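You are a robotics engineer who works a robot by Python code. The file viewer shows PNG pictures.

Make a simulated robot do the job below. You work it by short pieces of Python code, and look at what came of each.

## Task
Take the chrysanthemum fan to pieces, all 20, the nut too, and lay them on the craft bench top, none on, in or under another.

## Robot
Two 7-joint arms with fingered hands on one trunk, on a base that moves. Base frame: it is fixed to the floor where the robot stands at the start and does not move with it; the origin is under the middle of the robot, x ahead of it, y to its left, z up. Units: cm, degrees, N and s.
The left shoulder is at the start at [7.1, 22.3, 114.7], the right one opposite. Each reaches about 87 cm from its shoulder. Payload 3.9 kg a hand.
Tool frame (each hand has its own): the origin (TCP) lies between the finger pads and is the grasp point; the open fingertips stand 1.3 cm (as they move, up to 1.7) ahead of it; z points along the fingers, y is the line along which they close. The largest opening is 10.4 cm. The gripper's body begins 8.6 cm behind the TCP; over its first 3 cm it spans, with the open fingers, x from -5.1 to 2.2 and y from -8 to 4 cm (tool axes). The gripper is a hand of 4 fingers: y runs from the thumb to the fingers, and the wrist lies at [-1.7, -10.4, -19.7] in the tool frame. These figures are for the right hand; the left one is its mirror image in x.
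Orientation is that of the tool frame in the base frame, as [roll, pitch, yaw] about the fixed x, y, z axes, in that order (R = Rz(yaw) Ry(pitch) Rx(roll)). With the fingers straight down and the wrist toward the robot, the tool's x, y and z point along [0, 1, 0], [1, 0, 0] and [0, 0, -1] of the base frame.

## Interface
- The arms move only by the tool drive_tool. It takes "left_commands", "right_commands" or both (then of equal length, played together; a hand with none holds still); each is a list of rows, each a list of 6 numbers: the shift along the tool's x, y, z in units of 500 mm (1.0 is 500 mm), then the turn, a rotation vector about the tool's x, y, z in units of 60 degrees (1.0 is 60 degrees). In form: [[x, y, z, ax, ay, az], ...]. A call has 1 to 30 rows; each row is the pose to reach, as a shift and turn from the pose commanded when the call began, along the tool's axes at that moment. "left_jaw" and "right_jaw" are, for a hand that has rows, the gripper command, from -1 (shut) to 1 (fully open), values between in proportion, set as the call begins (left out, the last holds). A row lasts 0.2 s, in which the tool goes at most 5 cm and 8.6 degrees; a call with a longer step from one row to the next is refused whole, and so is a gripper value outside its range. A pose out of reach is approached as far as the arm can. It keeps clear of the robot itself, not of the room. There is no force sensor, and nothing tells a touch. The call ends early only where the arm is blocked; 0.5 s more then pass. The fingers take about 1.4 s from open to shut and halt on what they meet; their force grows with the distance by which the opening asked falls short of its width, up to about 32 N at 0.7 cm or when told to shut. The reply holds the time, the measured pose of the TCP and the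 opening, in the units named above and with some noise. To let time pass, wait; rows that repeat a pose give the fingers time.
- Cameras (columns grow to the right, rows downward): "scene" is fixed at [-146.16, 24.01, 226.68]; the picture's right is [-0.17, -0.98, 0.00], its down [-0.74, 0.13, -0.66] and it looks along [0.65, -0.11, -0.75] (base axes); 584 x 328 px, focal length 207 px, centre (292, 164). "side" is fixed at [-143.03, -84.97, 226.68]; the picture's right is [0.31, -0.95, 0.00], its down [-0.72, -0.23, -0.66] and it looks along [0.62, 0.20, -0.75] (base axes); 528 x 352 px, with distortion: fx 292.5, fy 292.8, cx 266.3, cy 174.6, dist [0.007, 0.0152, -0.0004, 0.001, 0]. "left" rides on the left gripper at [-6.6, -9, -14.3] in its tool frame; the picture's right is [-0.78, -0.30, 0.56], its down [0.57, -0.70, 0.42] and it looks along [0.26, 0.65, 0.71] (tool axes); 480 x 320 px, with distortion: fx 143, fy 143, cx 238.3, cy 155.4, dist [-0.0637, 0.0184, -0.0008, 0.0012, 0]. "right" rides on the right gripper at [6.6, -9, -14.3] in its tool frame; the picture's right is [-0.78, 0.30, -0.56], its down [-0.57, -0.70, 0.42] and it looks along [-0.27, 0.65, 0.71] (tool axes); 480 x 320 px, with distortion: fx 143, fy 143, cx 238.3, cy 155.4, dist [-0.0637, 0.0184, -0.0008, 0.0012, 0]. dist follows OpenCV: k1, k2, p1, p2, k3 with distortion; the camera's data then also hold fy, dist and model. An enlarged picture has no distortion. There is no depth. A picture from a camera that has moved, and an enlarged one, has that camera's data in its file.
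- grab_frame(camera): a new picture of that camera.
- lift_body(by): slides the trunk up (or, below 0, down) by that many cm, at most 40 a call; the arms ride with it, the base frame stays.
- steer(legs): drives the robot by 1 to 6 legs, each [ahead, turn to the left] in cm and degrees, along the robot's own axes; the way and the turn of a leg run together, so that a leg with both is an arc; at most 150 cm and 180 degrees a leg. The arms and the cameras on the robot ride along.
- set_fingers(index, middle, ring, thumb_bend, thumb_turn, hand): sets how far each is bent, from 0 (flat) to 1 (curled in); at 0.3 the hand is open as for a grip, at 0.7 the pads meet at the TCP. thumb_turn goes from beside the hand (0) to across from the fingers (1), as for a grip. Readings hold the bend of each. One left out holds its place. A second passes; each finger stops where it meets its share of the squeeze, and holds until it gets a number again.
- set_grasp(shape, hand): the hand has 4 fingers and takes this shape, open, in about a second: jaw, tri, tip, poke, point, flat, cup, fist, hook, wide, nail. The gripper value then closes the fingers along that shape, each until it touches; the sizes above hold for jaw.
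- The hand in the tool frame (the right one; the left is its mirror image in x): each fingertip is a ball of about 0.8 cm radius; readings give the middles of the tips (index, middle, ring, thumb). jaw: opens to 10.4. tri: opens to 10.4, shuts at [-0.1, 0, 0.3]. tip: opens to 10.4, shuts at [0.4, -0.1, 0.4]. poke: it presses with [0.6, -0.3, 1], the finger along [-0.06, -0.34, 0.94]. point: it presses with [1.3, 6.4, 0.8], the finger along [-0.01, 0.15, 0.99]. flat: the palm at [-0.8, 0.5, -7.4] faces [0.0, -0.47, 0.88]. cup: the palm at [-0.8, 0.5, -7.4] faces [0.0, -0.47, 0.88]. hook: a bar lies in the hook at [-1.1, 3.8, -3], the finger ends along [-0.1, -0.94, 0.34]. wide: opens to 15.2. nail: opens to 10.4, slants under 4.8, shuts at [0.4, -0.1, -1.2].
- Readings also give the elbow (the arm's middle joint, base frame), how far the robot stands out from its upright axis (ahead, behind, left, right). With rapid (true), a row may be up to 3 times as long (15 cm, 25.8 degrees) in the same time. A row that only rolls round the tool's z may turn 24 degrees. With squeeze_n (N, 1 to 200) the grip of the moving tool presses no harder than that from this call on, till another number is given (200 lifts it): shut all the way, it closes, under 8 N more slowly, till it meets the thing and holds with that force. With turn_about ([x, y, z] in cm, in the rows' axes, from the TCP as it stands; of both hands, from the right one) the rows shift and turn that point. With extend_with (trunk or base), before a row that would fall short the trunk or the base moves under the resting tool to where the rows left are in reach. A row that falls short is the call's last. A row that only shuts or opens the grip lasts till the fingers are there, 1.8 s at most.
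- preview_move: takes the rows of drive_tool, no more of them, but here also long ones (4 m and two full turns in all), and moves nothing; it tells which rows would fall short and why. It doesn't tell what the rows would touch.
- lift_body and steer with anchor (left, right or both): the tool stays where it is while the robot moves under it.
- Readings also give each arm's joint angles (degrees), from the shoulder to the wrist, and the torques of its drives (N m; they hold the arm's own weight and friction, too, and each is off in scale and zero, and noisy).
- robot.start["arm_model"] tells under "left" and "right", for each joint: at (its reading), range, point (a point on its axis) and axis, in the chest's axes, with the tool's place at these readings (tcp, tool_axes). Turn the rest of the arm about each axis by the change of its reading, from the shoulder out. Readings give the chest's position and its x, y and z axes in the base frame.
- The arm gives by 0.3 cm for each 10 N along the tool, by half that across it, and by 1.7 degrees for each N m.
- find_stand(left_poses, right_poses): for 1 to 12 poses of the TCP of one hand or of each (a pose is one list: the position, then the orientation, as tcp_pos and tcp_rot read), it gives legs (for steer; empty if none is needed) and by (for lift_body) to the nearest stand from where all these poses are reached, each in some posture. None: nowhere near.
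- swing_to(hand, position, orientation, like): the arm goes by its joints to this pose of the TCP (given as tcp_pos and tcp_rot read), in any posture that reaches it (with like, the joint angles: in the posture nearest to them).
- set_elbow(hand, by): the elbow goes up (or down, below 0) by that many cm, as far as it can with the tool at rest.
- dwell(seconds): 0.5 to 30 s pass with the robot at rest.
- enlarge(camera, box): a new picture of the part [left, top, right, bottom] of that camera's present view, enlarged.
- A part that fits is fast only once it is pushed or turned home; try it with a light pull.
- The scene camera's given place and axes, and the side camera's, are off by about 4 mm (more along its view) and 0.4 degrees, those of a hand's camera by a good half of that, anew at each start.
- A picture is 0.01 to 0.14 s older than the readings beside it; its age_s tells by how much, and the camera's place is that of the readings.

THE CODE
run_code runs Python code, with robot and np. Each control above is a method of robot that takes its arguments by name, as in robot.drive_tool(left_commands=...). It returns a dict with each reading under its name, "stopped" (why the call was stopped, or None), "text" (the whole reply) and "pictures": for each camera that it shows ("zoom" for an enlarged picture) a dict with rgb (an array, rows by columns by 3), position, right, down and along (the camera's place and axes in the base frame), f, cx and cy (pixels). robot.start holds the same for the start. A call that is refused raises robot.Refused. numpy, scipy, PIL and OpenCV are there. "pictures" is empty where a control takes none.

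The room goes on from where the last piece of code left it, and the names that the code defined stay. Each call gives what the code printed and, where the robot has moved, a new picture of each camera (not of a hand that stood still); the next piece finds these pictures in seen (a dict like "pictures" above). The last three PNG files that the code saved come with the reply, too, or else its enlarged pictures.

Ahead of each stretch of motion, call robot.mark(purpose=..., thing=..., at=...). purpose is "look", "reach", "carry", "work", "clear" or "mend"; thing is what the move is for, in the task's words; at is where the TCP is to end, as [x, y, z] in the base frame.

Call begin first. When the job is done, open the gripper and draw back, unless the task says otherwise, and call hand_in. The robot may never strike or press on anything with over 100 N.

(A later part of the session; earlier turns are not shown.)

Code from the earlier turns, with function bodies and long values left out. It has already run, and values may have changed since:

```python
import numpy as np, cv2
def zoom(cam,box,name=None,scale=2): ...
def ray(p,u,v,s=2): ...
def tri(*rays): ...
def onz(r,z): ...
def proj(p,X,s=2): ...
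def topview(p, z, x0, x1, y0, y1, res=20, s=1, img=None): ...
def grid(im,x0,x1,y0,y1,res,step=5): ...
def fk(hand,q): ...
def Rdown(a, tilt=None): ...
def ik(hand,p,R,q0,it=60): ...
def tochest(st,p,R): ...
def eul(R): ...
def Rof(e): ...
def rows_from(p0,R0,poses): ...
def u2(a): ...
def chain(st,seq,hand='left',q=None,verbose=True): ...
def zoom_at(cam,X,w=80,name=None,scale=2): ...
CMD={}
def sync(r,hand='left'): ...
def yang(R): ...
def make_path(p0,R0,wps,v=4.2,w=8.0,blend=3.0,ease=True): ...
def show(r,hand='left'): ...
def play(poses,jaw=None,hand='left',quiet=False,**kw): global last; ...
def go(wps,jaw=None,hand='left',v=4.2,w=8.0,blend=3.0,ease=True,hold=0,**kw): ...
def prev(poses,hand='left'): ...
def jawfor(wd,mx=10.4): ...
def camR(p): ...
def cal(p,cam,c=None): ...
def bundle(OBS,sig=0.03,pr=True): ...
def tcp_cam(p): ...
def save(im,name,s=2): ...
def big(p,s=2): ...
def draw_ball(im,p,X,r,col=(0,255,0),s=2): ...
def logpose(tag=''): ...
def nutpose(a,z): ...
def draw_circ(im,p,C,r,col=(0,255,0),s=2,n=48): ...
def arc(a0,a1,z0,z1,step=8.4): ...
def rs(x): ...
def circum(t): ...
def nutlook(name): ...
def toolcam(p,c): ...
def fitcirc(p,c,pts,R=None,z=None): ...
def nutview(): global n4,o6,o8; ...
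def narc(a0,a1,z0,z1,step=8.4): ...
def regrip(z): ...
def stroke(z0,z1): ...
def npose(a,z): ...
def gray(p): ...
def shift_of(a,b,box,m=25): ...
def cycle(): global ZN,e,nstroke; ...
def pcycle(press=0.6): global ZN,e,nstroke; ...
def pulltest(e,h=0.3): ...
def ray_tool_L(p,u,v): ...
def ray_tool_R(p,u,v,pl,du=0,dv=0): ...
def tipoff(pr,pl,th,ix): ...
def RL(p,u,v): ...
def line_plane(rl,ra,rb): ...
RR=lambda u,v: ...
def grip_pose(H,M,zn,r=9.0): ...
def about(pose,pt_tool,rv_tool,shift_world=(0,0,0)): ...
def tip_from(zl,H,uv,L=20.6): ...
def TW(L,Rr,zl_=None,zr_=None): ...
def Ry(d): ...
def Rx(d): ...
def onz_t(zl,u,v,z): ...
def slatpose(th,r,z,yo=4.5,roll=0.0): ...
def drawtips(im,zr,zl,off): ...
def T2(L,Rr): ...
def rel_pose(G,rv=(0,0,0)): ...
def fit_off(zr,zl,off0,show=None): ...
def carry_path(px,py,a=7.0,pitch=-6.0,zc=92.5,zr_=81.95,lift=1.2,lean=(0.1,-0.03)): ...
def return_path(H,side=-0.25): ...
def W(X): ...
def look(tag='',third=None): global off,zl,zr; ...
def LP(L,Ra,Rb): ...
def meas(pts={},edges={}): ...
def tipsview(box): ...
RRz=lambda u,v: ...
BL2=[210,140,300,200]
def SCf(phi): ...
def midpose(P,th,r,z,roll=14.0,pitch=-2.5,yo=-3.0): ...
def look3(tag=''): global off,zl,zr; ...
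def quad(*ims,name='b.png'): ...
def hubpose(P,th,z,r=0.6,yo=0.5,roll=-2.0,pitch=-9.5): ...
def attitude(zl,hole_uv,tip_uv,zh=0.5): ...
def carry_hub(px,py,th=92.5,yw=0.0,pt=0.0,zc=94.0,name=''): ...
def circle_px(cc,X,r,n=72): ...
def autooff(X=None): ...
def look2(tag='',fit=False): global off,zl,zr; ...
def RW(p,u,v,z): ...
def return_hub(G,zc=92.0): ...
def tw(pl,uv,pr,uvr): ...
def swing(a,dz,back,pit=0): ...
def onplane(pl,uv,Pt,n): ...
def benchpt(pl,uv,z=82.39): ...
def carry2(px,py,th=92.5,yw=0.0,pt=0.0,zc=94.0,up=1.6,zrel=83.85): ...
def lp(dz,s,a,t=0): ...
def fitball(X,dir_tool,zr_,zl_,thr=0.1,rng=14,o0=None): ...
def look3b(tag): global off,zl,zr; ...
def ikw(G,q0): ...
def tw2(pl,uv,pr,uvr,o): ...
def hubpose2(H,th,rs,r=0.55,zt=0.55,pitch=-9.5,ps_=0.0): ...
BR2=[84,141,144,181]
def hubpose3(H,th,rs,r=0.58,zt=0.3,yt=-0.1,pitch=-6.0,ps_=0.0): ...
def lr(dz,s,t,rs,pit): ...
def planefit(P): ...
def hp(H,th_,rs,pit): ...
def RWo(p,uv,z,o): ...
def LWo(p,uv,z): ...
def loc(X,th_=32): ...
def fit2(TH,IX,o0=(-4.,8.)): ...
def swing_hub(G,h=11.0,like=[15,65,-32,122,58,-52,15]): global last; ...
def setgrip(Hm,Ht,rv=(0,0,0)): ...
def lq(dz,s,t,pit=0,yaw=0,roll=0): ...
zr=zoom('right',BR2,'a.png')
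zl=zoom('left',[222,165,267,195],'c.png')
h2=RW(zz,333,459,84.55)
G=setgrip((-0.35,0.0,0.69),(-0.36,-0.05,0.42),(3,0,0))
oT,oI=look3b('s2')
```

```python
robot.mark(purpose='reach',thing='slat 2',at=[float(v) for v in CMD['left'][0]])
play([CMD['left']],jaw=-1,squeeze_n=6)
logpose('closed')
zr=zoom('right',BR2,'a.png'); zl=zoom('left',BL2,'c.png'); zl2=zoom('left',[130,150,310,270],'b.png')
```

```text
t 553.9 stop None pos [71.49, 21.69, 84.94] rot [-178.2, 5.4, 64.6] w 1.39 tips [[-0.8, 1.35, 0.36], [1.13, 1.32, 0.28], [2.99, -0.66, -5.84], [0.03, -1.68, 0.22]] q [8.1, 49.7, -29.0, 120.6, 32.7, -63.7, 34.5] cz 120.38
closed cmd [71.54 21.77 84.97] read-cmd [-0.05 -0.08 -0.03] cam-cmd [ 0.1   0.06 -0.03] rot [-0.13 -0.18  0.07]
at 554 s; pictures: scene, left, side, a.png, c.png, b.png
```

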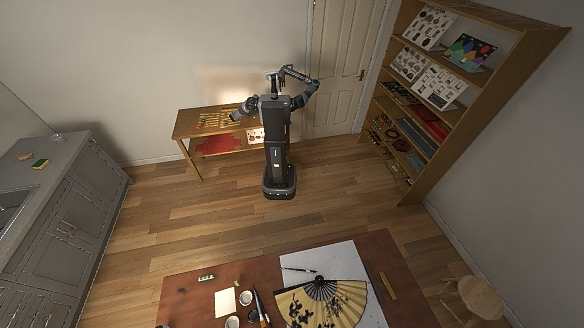

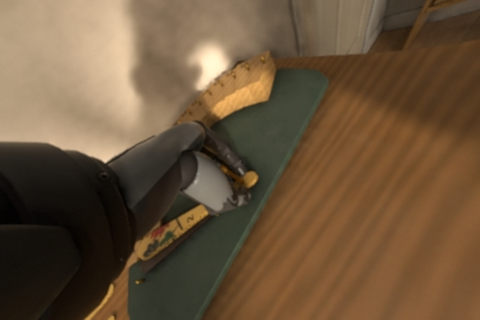

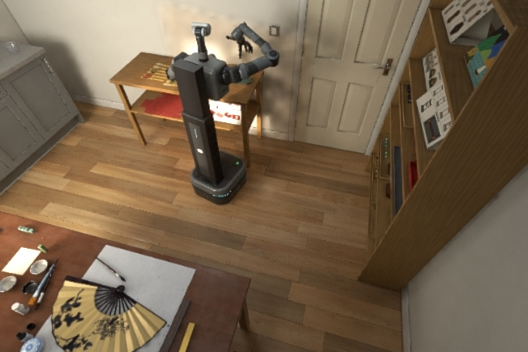

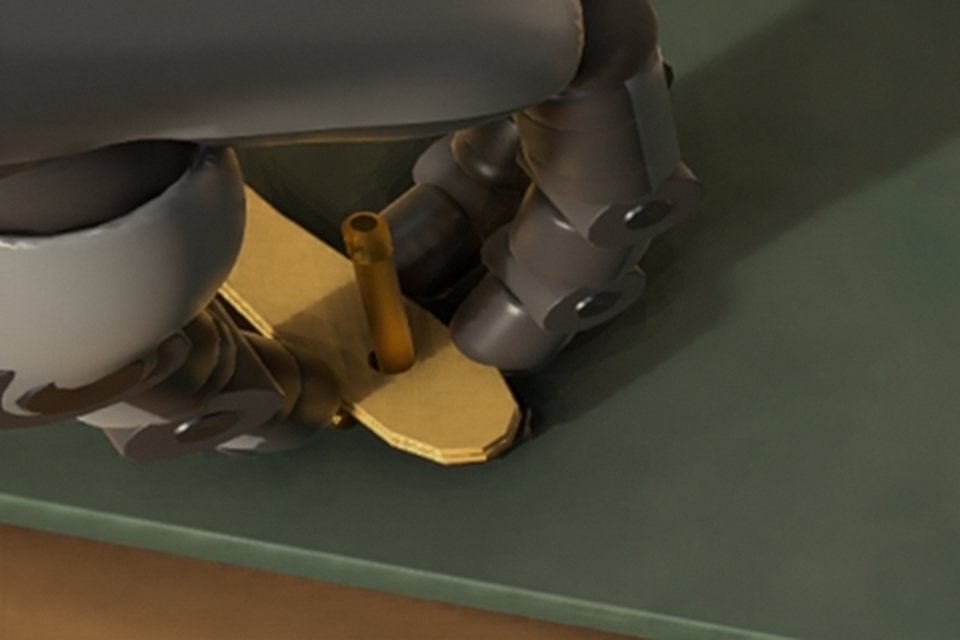

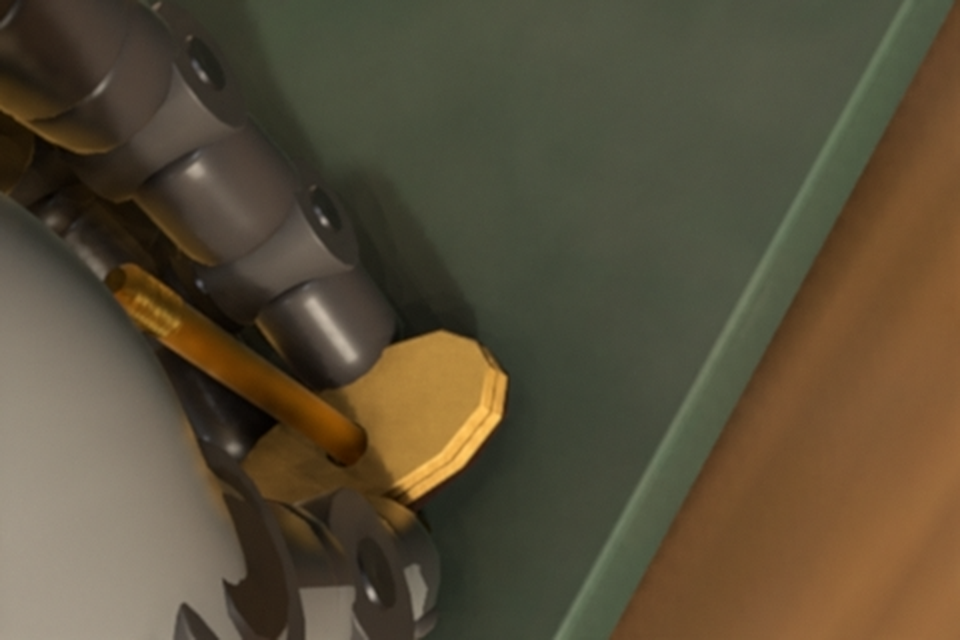

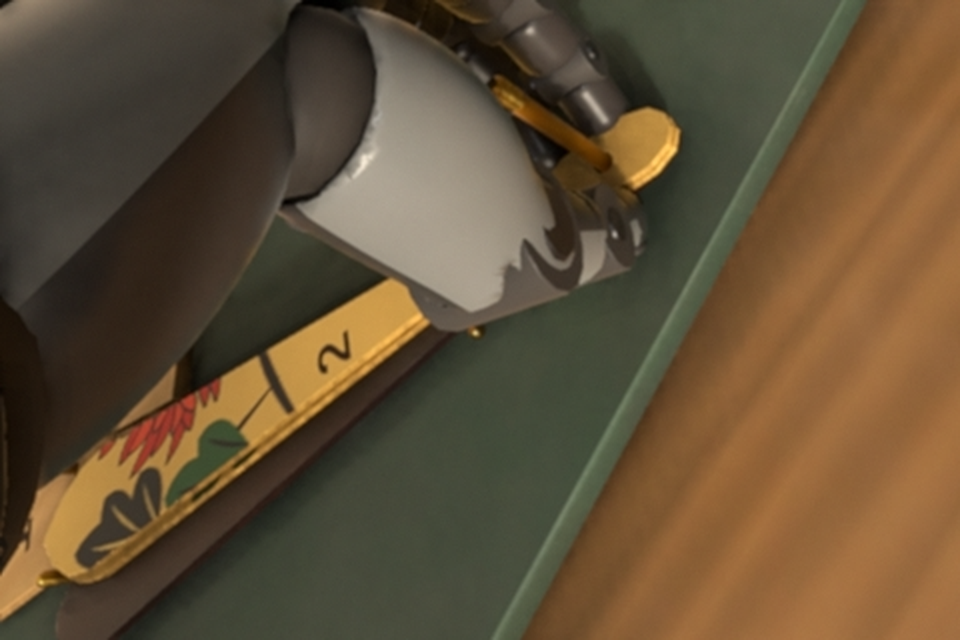

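```python
th=65.0; e=np.r_[u2(th),0]; ey=np.r_[u2(th-90),0]
g0=CMD['left']; HP=np.array([-0.36,-0.12,0.47])
ps=[lq(0.2,0,0.05,0.5),lq(0.55,0,0.08,1.5),lq(0.9,0,0.09,3)]
robot.mark(purpose='carry',thing='slat 2',at=[float(v) for v in ps[-1][0]])
play(ps)
logpose('l')
zr=zoom('right',BR2,'a.png'); zl=zoom('left',BL2,'c.png'); zl2=zoom('left',[130,150,310,270],'b.png')
```

```text
t 555.0 stop None pos [71.58, 21.69, 86.03] rot [-177.9, 2.3, 64.8] w 1.11 tips [[-0.76, 1.26, 0.35], [1.11, 1.21, 0.38], [2.98, -0.49, -6.38], [-0.04, -1.67, 0.31]] q [9.5, 50.0, -30.0, 122.0, 30.2, -66.9, 35.6] cz 120.38
l cmd [71.61 21.71 85.89] read-cmd [-0.03 -0.02  0.14] cam-cmd [ 0.12  0.03 -0.01] rot [ 0.   -0.14  0.2 ]
at 555 s; pictures: scene, left, side, a.png, c.png, b.png
```

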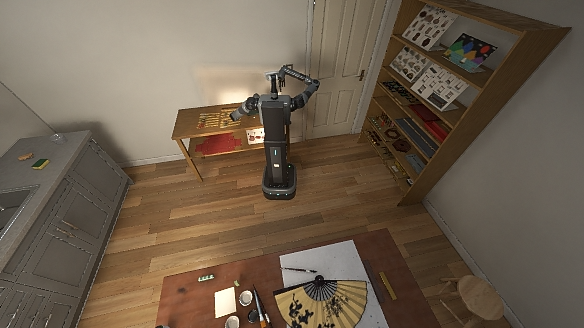

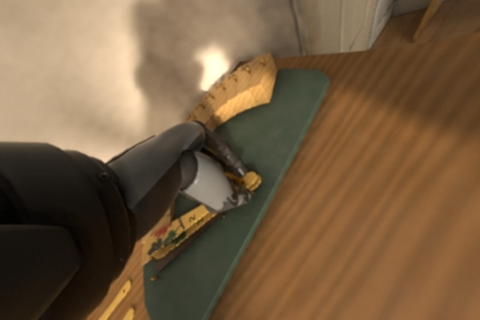

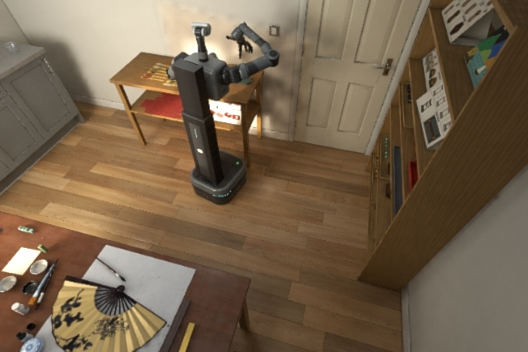

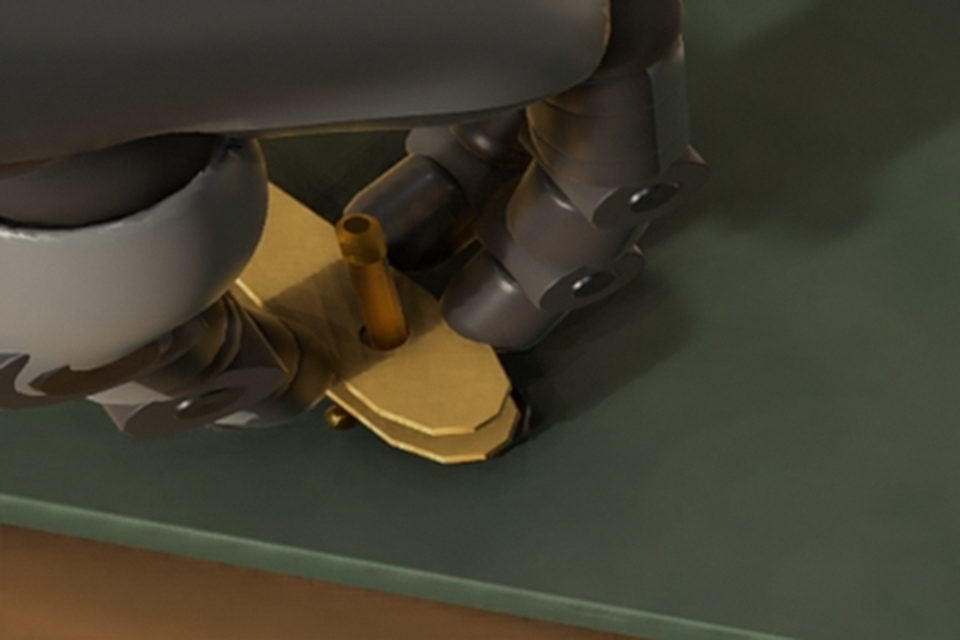

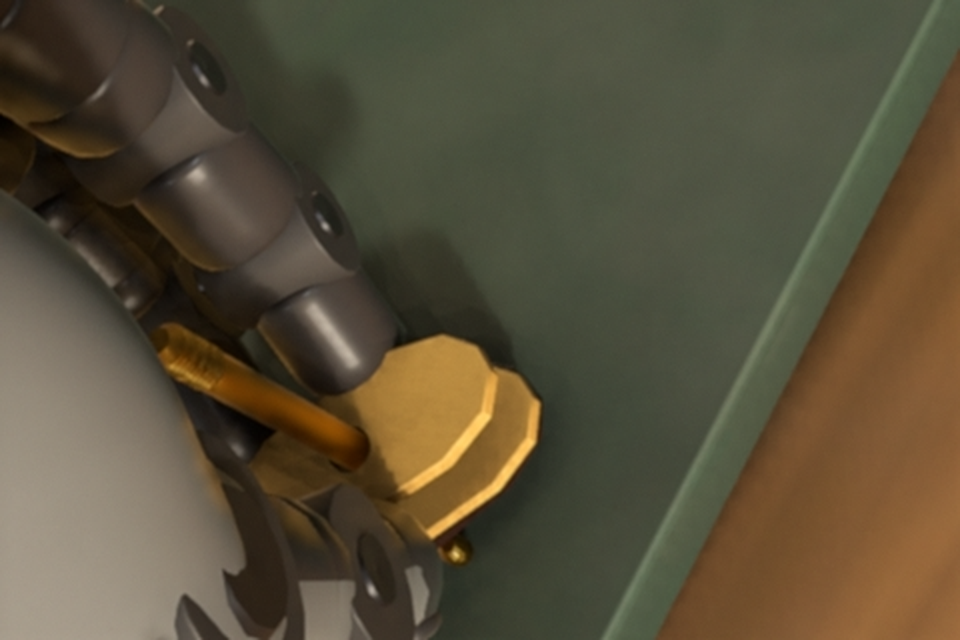

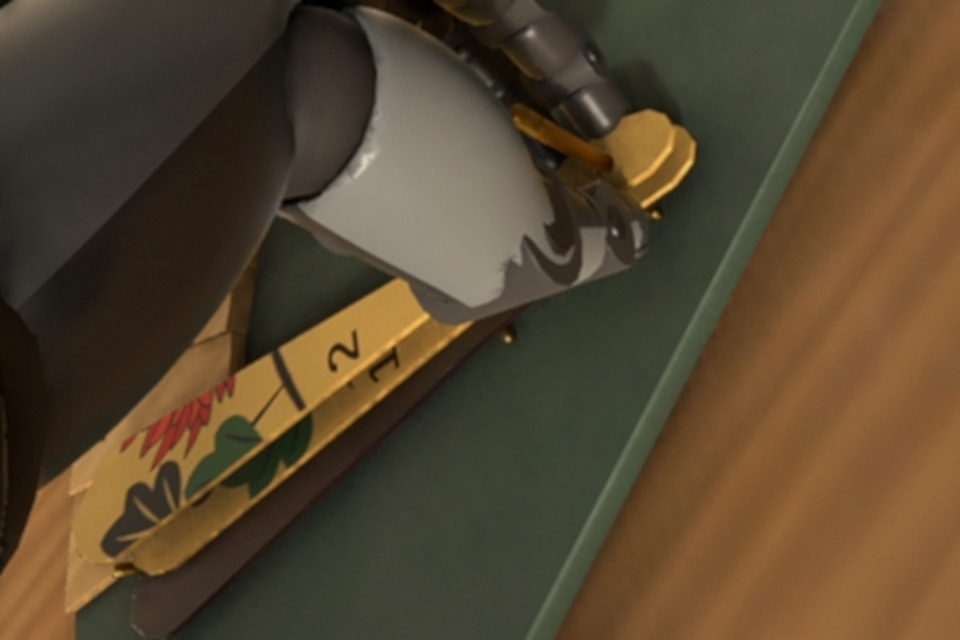

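```python
ps=[lq(1.45,0.0,0.17,5,roll=-0.5),lq(2.2,0.0,0.23,7,roll=-1),lq(2.9,0.0,0.26,8.5,roll=-1.5),lq(3.25,0.0,0.27,9,roll=-2)]
robot.mark(purpose='carry',thing='slat 2',at=[float(v) for v in ps[-1][0]])
play(ps)
logpose('l')
zr=zoom('right',BR2,'a.png'); zl=zoom('left',[222,165,267,195],'c.png'); zl2=zoom('left',[130,150,310,270],'b.png')
```

```text
t 556.3 stop None pos [71.81, 21.69, 88.37] rot [179.9, -3.6, 64.4] w 1.11 tips [[-0.76, 1.26, 0.35], [1.11, 1.21, 0.38], [2.98, -0.49, -6.38], [-0.04, -1.67, 0.31]] q [11.3, 50.6, -31.7, 125.3, 24.4, -71.1, 37.0] cz 120.38
l cmd [71.74 21.6  88.28] read-cmd [0.07 0.09 0.09] cam-cmd [-0.06  0.07  0.07] rot [ 0.   -0.15  0.11]
at 556 s; pictures: scene, left, side, a.png, c.png, b.png
```

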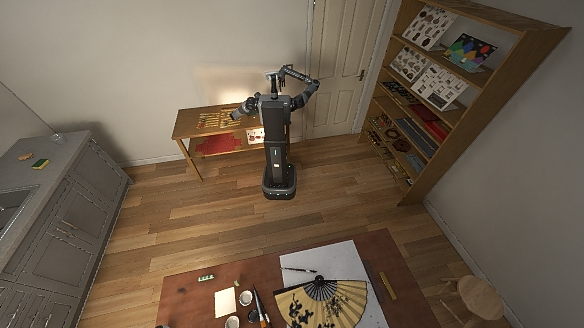

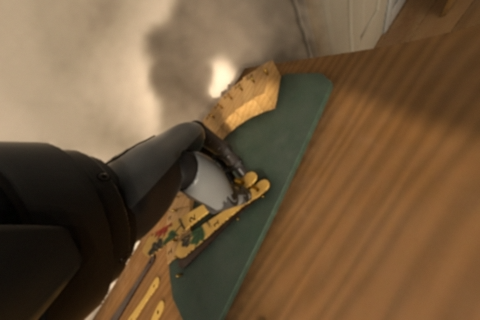

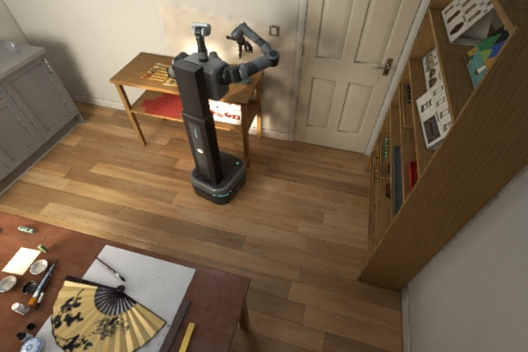

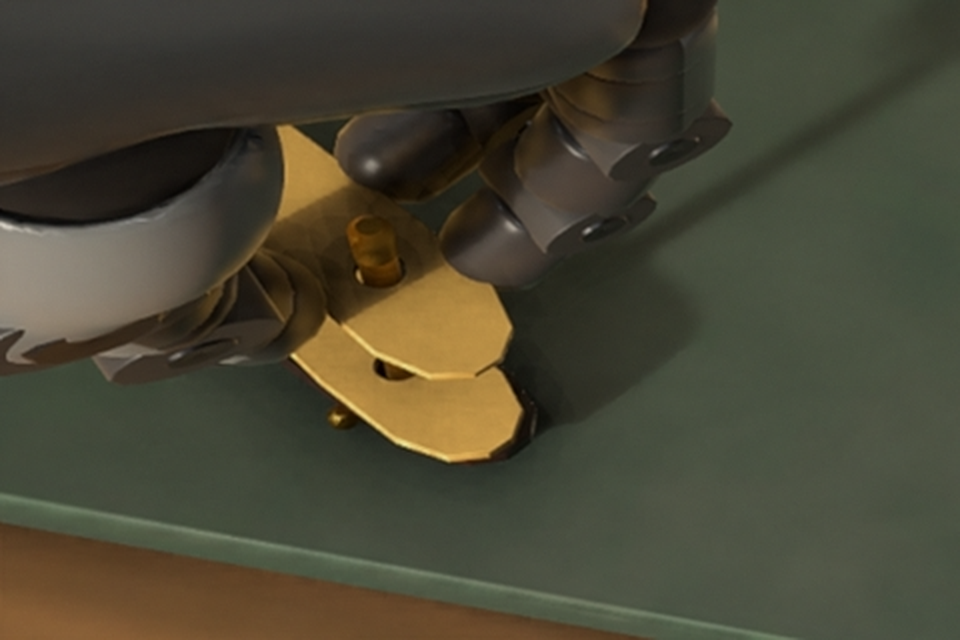

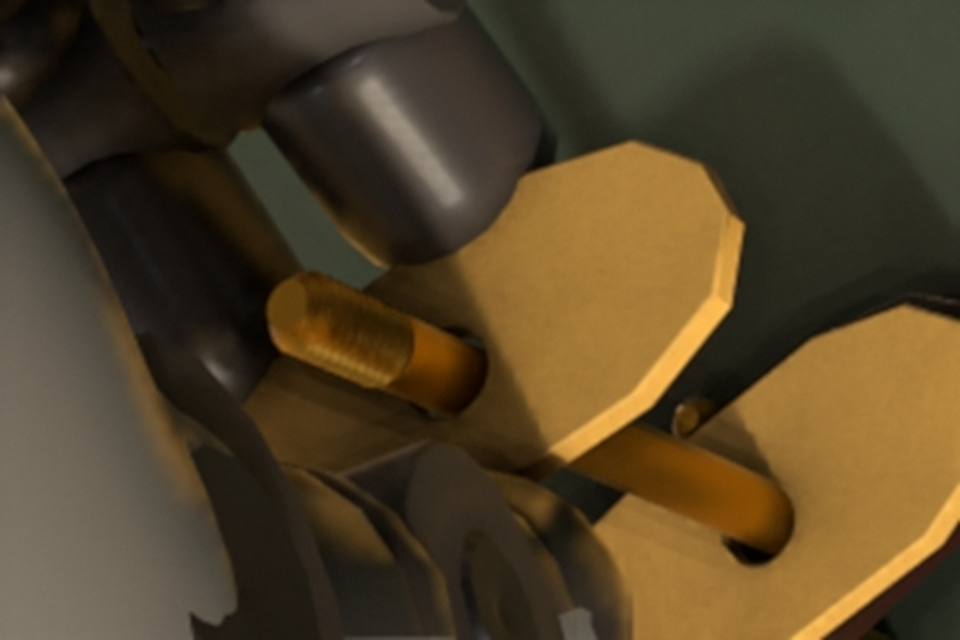

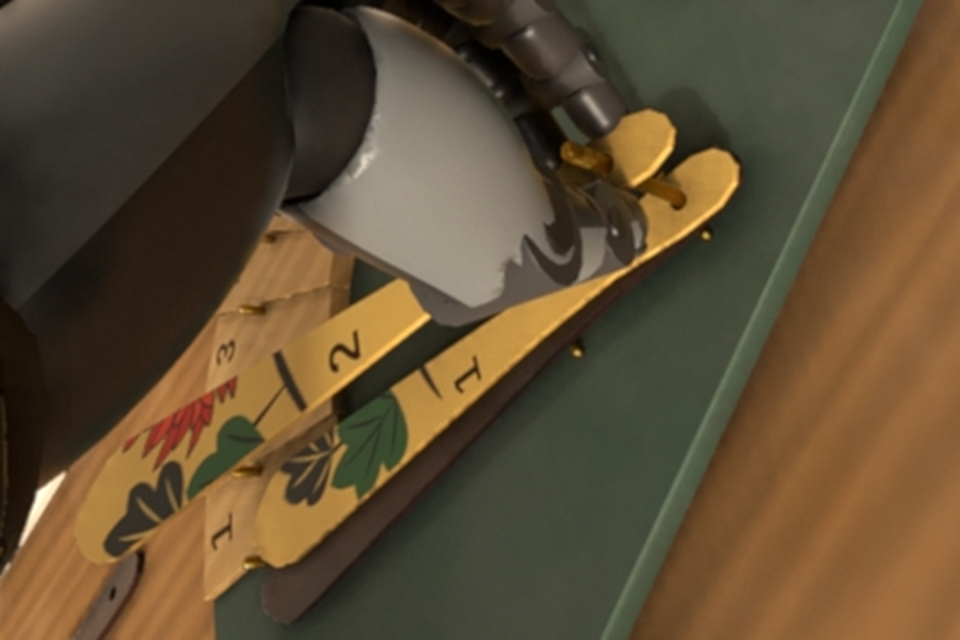

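```python
ps=[lq(3.55,-0.01,0.28,9,roll=-2),lq(3.95,-0.01,0.29,9,roll=-2),lq(4.4,-0.01,0.29,9,roll=-2)]
robot.mark(purpose='carry',thing='slat 2',at=[float(v) for v in ps[-1][0]])
play(ps)
logpose('l')
zr=zoom('right',BR2,'a.png'); zl2=zoom('left',[130,150,310,270],'b.png')
```

```text
t 557.1 stop None pos [71.76, 21.6, 89.46] rot [179.9, -3.6, 64.4] w 1.14 tips [[-0.76, 1.26, 0.35], [1.11, 1.21, 0.38], [2.98, -0.49, -6.38], [-0.12, -1.56, 0.4]] q [12.0, 51.0, -30.8, 126.3, 25.7, -72.6, 37.0] cz 120.38
l cmd [71.75 21.58 89.43] read-cmd [0.01 0.02 0.03] cam-cmd [0.05 0.03 0.18] rot [ 0.09 -0.17  0.09]
at 557 s; pictures: scene, left, side, a.png, b.png
```

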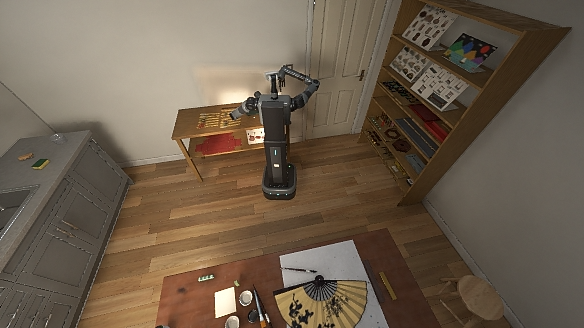

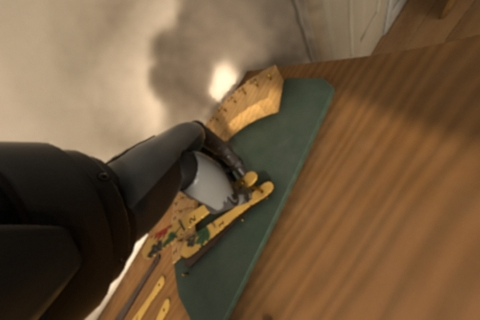

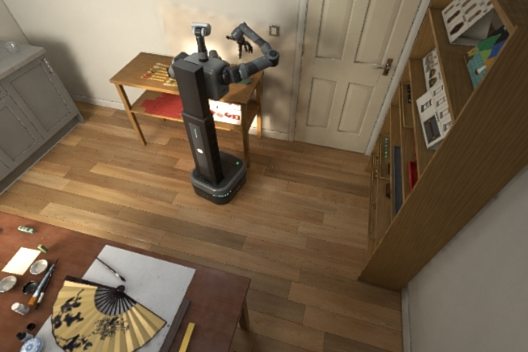

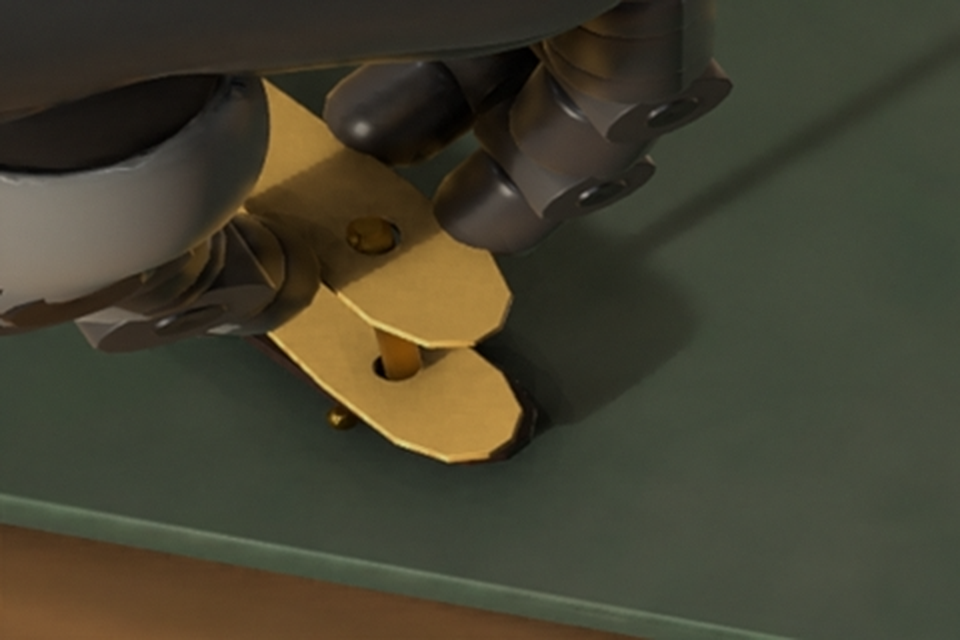

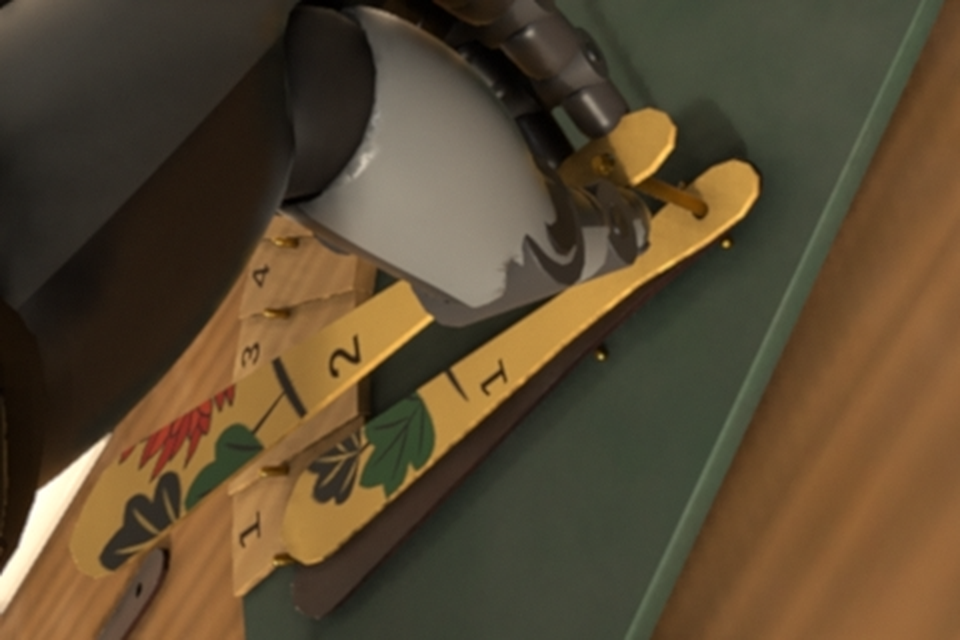

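```python
Hh4,yw,pt=attitude(zl2,(603,165),(74,557),zh=0.47)
ps=carry2(48.9,77.5,95.0,yw,pt,zc=94.0,up=1.0,zrel=83.85)
robot.mark(purpose='carry',thing='slat 2',at=[float(v) for v in ps[-1][0]])
play(ps)
logpose('p')
zl2=zoom('left',[120,100,360,260],'a.png')
```

```text
hole [-0.36 -0.14  0.47] tip [20.15 -1.93 -0.28] yaw -5.0 tip down -2.1
21 tip max x 80.4 tip z [91.4 93.5 92.6 91.4 90.2 88.9 84. ] [array([0. , 0. , 0.5]), array([-0.1,  0.2,  1.5]), array([-0.8,  1.9,  2.9]), array([-1.7,  4.1,  4.2])]
t 561.7 stop None pos [48.75, 77.44, 83.8] rot [-179.9, 3.3, 90.1] w 1.19 tips [[-0.76, 1.26, 0.35], [1.13, 1.34, 0.43], [2.98, -0.49, -6.38], [0.05, -1.63, 0.33]] q [-43.5, 39.5, 50.8, 95.1, 82.1, -63.7, -36.6] cz 120.63
p cmd [48.9  77.5  83.85] read-cmd [-0.15 -0.06 -0.05] cam-cmd [ 0.08 -0.05  0.23] rot [ 0.26 -0.02  0.16]
at 562 s; pictures: scene, left, side, a.png
```

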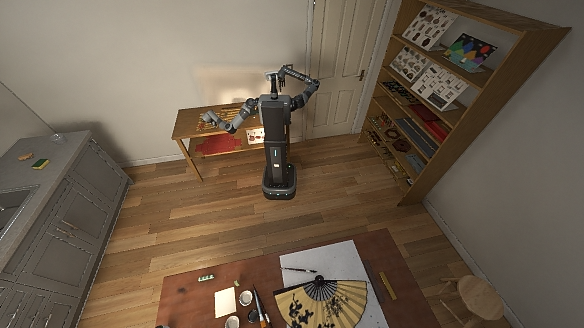

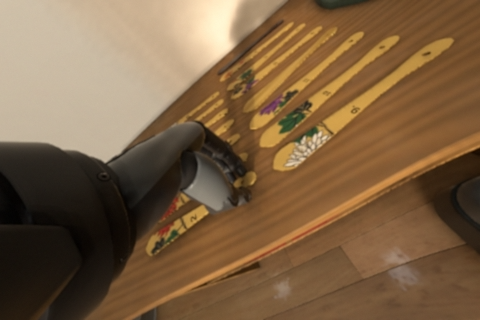

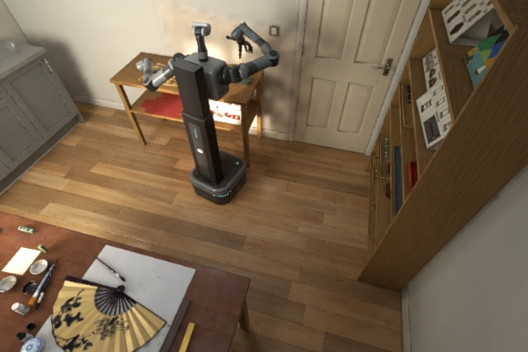

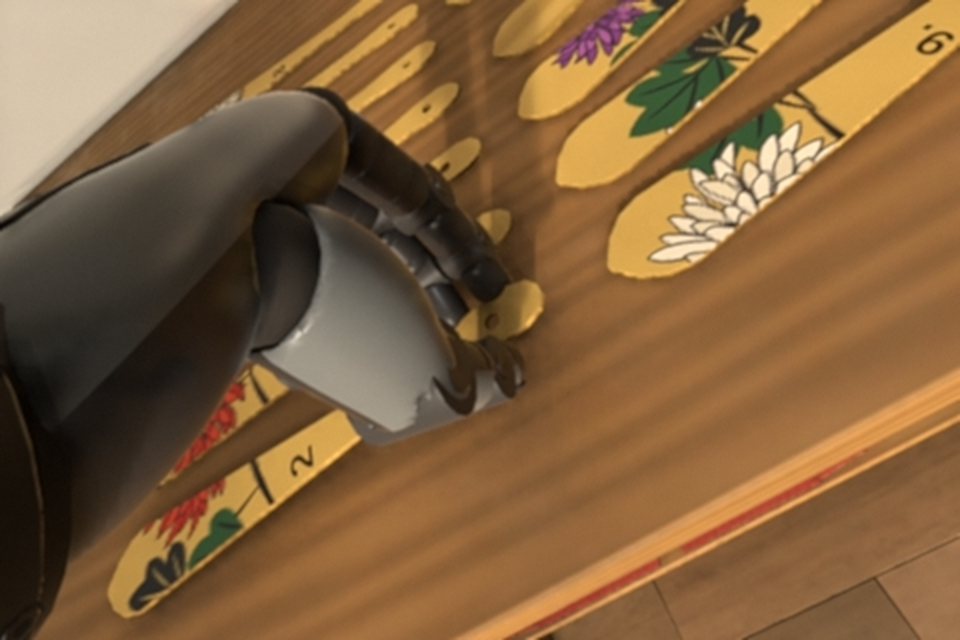

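```python
G=CMD['left']
robot.mark(purpose='clear',thing='slat 2',at=[53.0,72.5,95.0])
play([G,G],jaw=jawfor(3.2),quiet=True)
go([(G[0]+[0,0,2.5],G[1],1.6),(np.array([53.0,72.5,95.0]),Rdown(-3)@Ry(-5),4.2)],blend=1.5)
zl2=zoom('left',[100,140,310,280],'a.png'); zz=zoom('right',[96,146,132,170],'b.png'); zw=zoom('right',[10,60,160,180],'c.png')
```

```text
t 564.8 stop None pos [52.95, 72.58, 94.96] rot [-179.9, 4.6, 87.1] w 3.02 tips [[-0.97, 2.41, 0.34], [1.13, 2.28, 0.37], [3.0, -0.71, -5.46], [0.0, -2.58, 0.31]] q [-46.8, 44.7, 58.6, 109.1, 85.0, -72.3, -22.0] cz 120.63
at 565 s; pictures: scene, left, side, a.png, b.png, c.png
```

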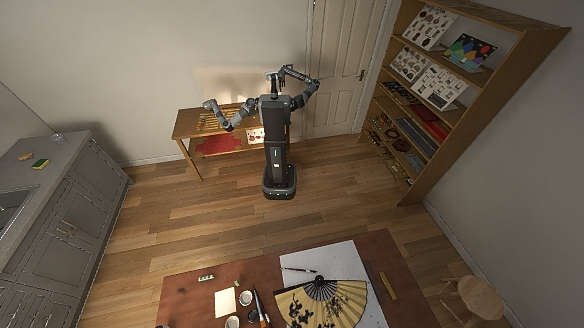

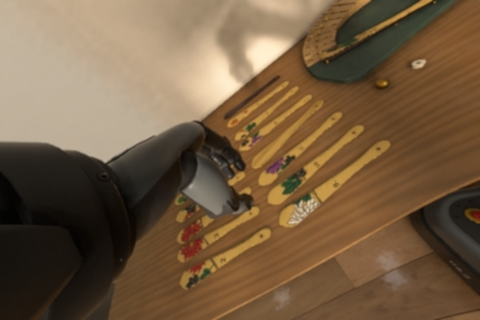

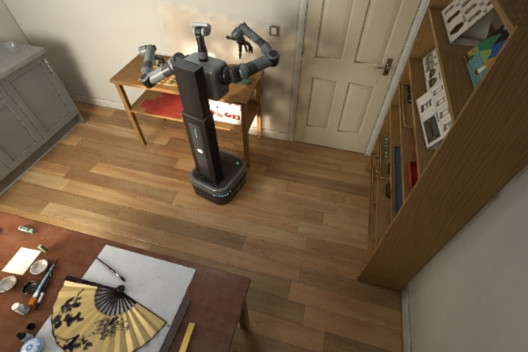

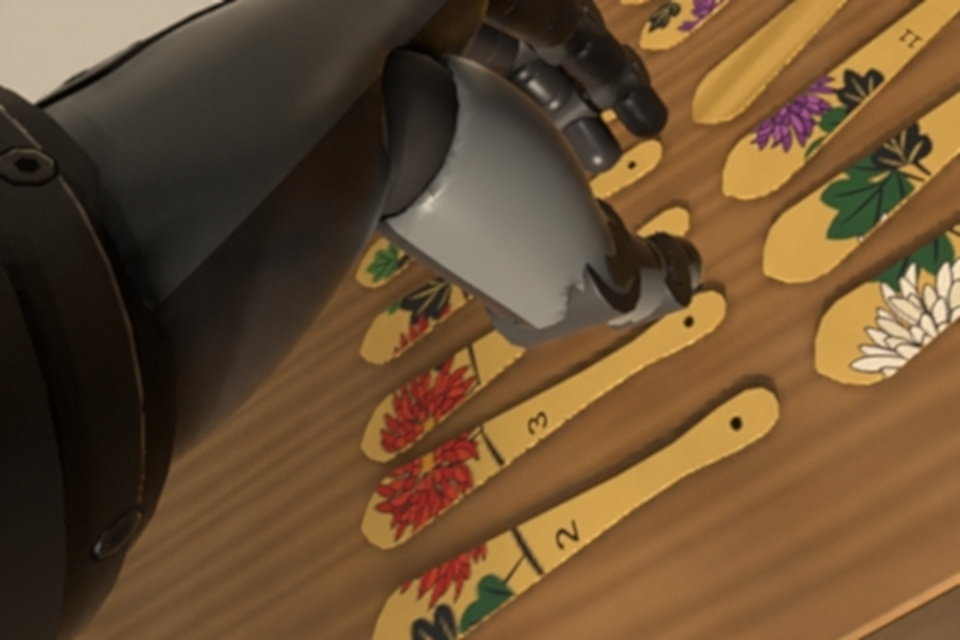

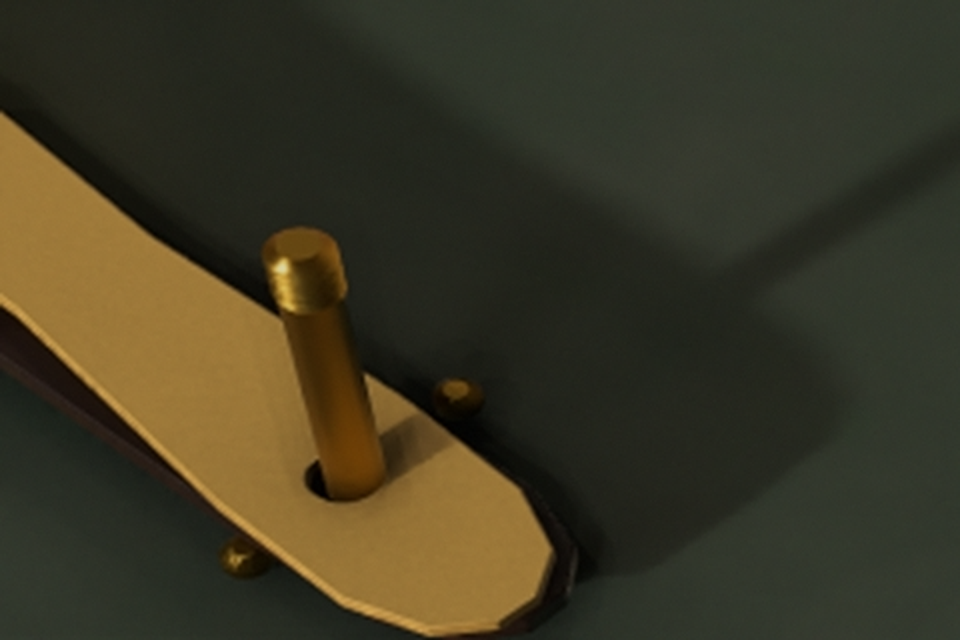

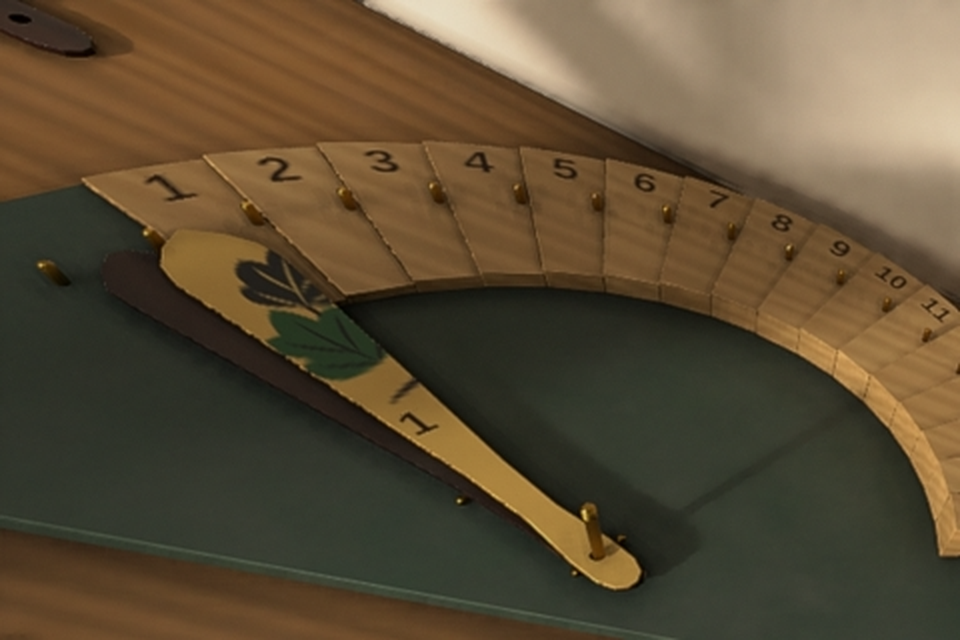

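```python
h1=RW(zz,343,477,84.32); t1=RW(zw,170,236,84.2); print(h1,t1,np.degrees(np.arctan2(*(t1-h1)[1::-1])))
H1=np.array([71.28,21.45,84.36])+(h1-h2)*[1,1,0]
th=69.5
G=hubpose3(H1,th-1.5,3.0,r=0.28,zt=0.40,yt=-0.1,pitch=-5.5); print(H1,G[0])
robot.mark(purpose='reach',thing='slat 1',at=[float(v) for v in G[0]])
swing_hub(G,h=11.3,like=[13,56,-22,130,40,-75,40])
go([(G[0]+[0,0,2.0],G[1],2.6),(G[0]+[0,0,0.3],G[1],0.7)],jaw=jawfor(3.5),blend=0.5)
oT,oI=look3b('s1')
```

```text
[71.75 21.63 84.32] [78.72 41.12 84.2 ] 70.32196986839188
[71.26 21.46 84.36] [71.47666985 21.71474389 84.72953988]
t 567.5 stop None pos [71.43, 21.71, 95.97] rot [-178.6, 5.6, 68.2] w 3.02 tips [[-0.97, 2.41, 0.34], [1.13, 2.28, 0.37], [3.0, -0.71, -5.46], [0.0, -2.58, 0.31]] q [14.4, 54.2, -21.2, 130.7, 41.1, -77.8, 41.7] cz 120.66
t 569.5 stop None pos [71.53, 21.74, 85.01] rot [-179.0, 5.5, 68.3] w 3.32 tips [[-0.87, 2.5, 0.38], [1.14, 2.48, 0.37], [3.0, -0.71, -5.46], [0.05, -2.6, 0.25]] q [7.2, 49.2, -29.8, 121.3, 28.4, -63.8, 39.5] cz 120.66
s1 cmd [71.48 21.71 85.03] read-cmd [ 0.05  0.03 -0.02] cam-cmd [ 0.06 -0.04  0.03] rot [ 0.01 -0.01  0.01]
(np.float64(20.400332468335993), array([-7.,  0.])) (np.float64(23.348387713281042), array([-8.,  0.]))
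at 569 s; pictures: scene, left, side, c.png, a.png
```

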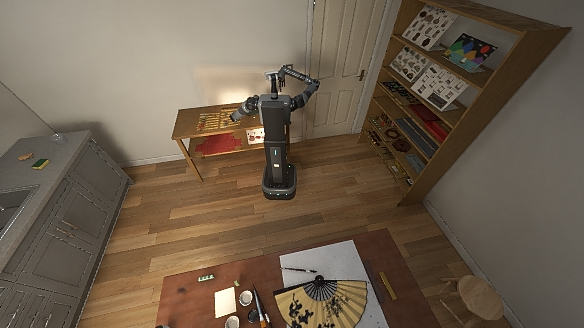

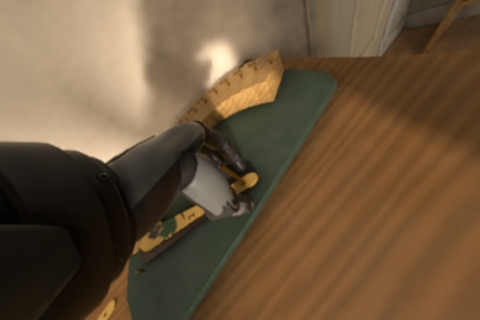

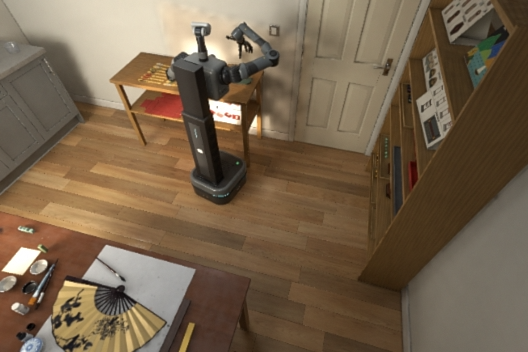

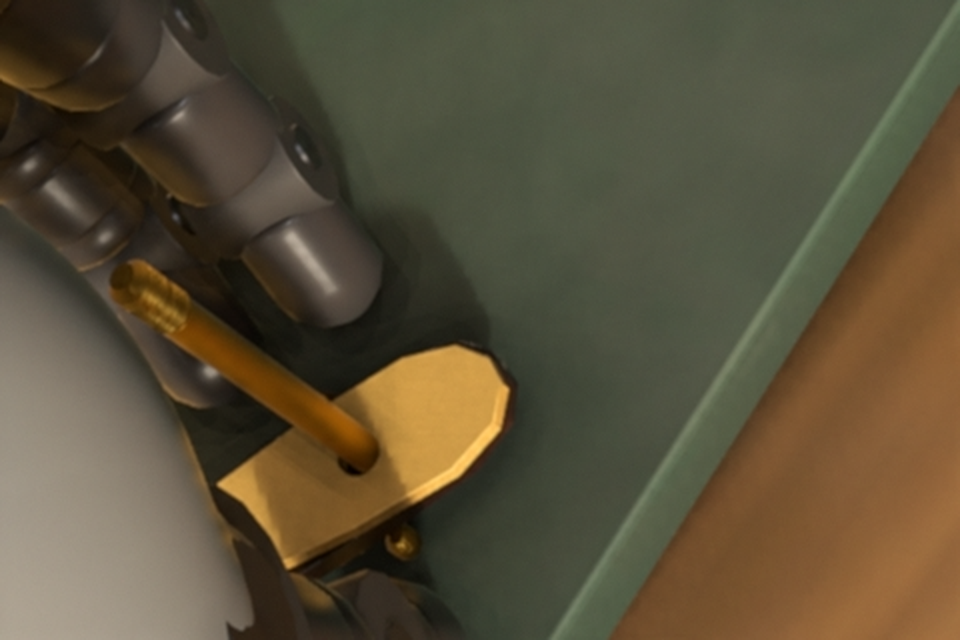

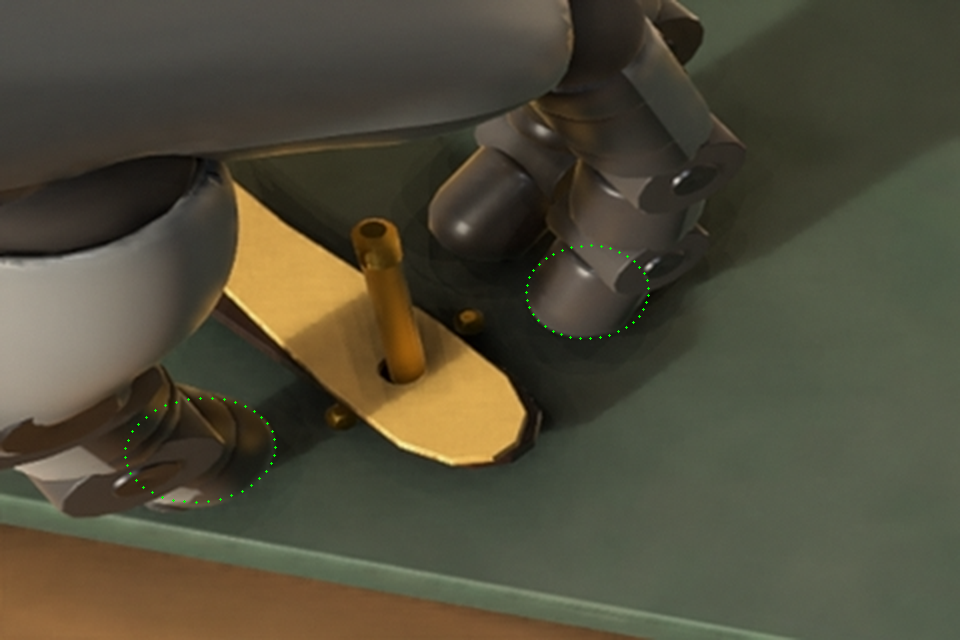

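```python
for o in (oT,oI):
    print(tw2(zl,(357,453),zr,(401,368),o), tw2(zl,(124,277),zr,(374,229),o), tw2(zl,(402,541),zr,(340,417),o))
    P={}
    for k,(a,b) in {'hole':((357,453),(401,368)),'L1':((450,467),(400,444)),'L2':((494,422),(452,463)),'R1':((490,357),(515,443)),'R2':((458,345),(526,414)),'R3':((400,358),(509,378))}.items():
        X,er,Wd=tw2(zl,a,zr,b,o); P[k]=X; print(' ',k,X,er,Wd)
    c=planefit(P)
```

```text
(array([-0.24,  0.01,  0.83]), [0.06, 0.06], array([71.35, 21.42, 84.23])) (array([-0.63,  0.19, -4.04]), [0.07, 0.07], array([71.63, 21.39, 89.11])) (array([-0.06, -0.91,  1.59]), [0.05, 0.05], array([70.53, 21.87, 83.47]))
  hole [-0.24  0.01  0.83] [0.06, 0.06] [71.35 21.42 84.23]
  L1 [-1.31 -0.84  0.83] [0.03, 0.03] [70.17 20.75 84.34]
  L2 [-1.99 -0.59  0.93] [0.04, 0.04] [70.15 20.02 84.3 ]
  R1 [-2.28  0.18  0.92] [0.05, 0.05] [70.76 19.46 84.33]
  R2 [-1.94  0.62  1.  ] [0.06, 0.06] [71.29 19.61 84.21]
  R3 [-1.22  0.9   0.99] [0.03, 0.03] [71.81 20.17 84.15]
z = -0.054 x + 0.080 y + 0.831  pitch -3.1  roll 4.6
(array([-0.23,  0.03,  0.86]), [0.05, 0.05], array([71.38, 21.42, 84.2 ])) (array([-0.62,  0.21, -4.02]), [0.06, 0.06], array([71.65, 21.39, 89.09])) (array([-0.05, -0.89,  1.62]), [0.05, 0.05], array([70.55, 21.87, 83.44]))
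  hole [-0.23  0.03  0.86] [0.05, 0.05] [71.38 21.42 84.2 ]
  L1 [-1.3  -0.82  0.86] [0.03, 0.03] [70.19 20.75 84.31]
  L2 [-1.98 -0.57  0.96] [0.03, 0.03] [70.17 20.02 84.27]
  R1 [-2.27  0.19  0.95] [0.05, 0.05] [70.77 19.47 84.3 ]
  R2 [-1.93  0.64  1.02] [0.06, 0.06] [71.31 19.61 84.19]
  R3 [-1.21  0.92  1.02] [0.02, 0.02] [71.83 20.17 84.11]
z = -0.053 x + 0.078 y + 0.861  pitch -3.0  roll 4.4
at 569 s; pictures: none, as the robot has not moved
```

```python
G=setgrip((-0.235,0.02,0.84),(-0.27,-0.1,0.41),(0.5,0,0))
robot.mark(purpose='reach',thing='slat 1',at=[float(v) for v in G[0]])
play([G,G])
oT,oI=look3b('s1')
```

```text
t 569.9 stop None pos [71.6, 21.57, 84.83] rot [-178.8, 5.6, 68.2] w 3.33 tips [[-0.87, 2.5, 0.38], [1.07, 2.38, 0.3], [3.0, -0.71, -5.46], [0.05, -2.6, 0.25]] q [7.7, 49.0, -30.0, 120.6, 28.7, -63.8, 39.2] cz 120.67
s1 cmd [71.58 21.67 84.6 ] read-cmd [ 0.02 -0.1   0.23] cam-cmd [ 0.1  -0.1   0.34] rot [-0.17 -0.29  0.09]
(np.float64(20.405513765424324), array([-13.,   0.])) (np.float64(21.753417725106964), array([-13.,   0.]))
at 570 s; pictures: scene, side, c.png, a.png
```

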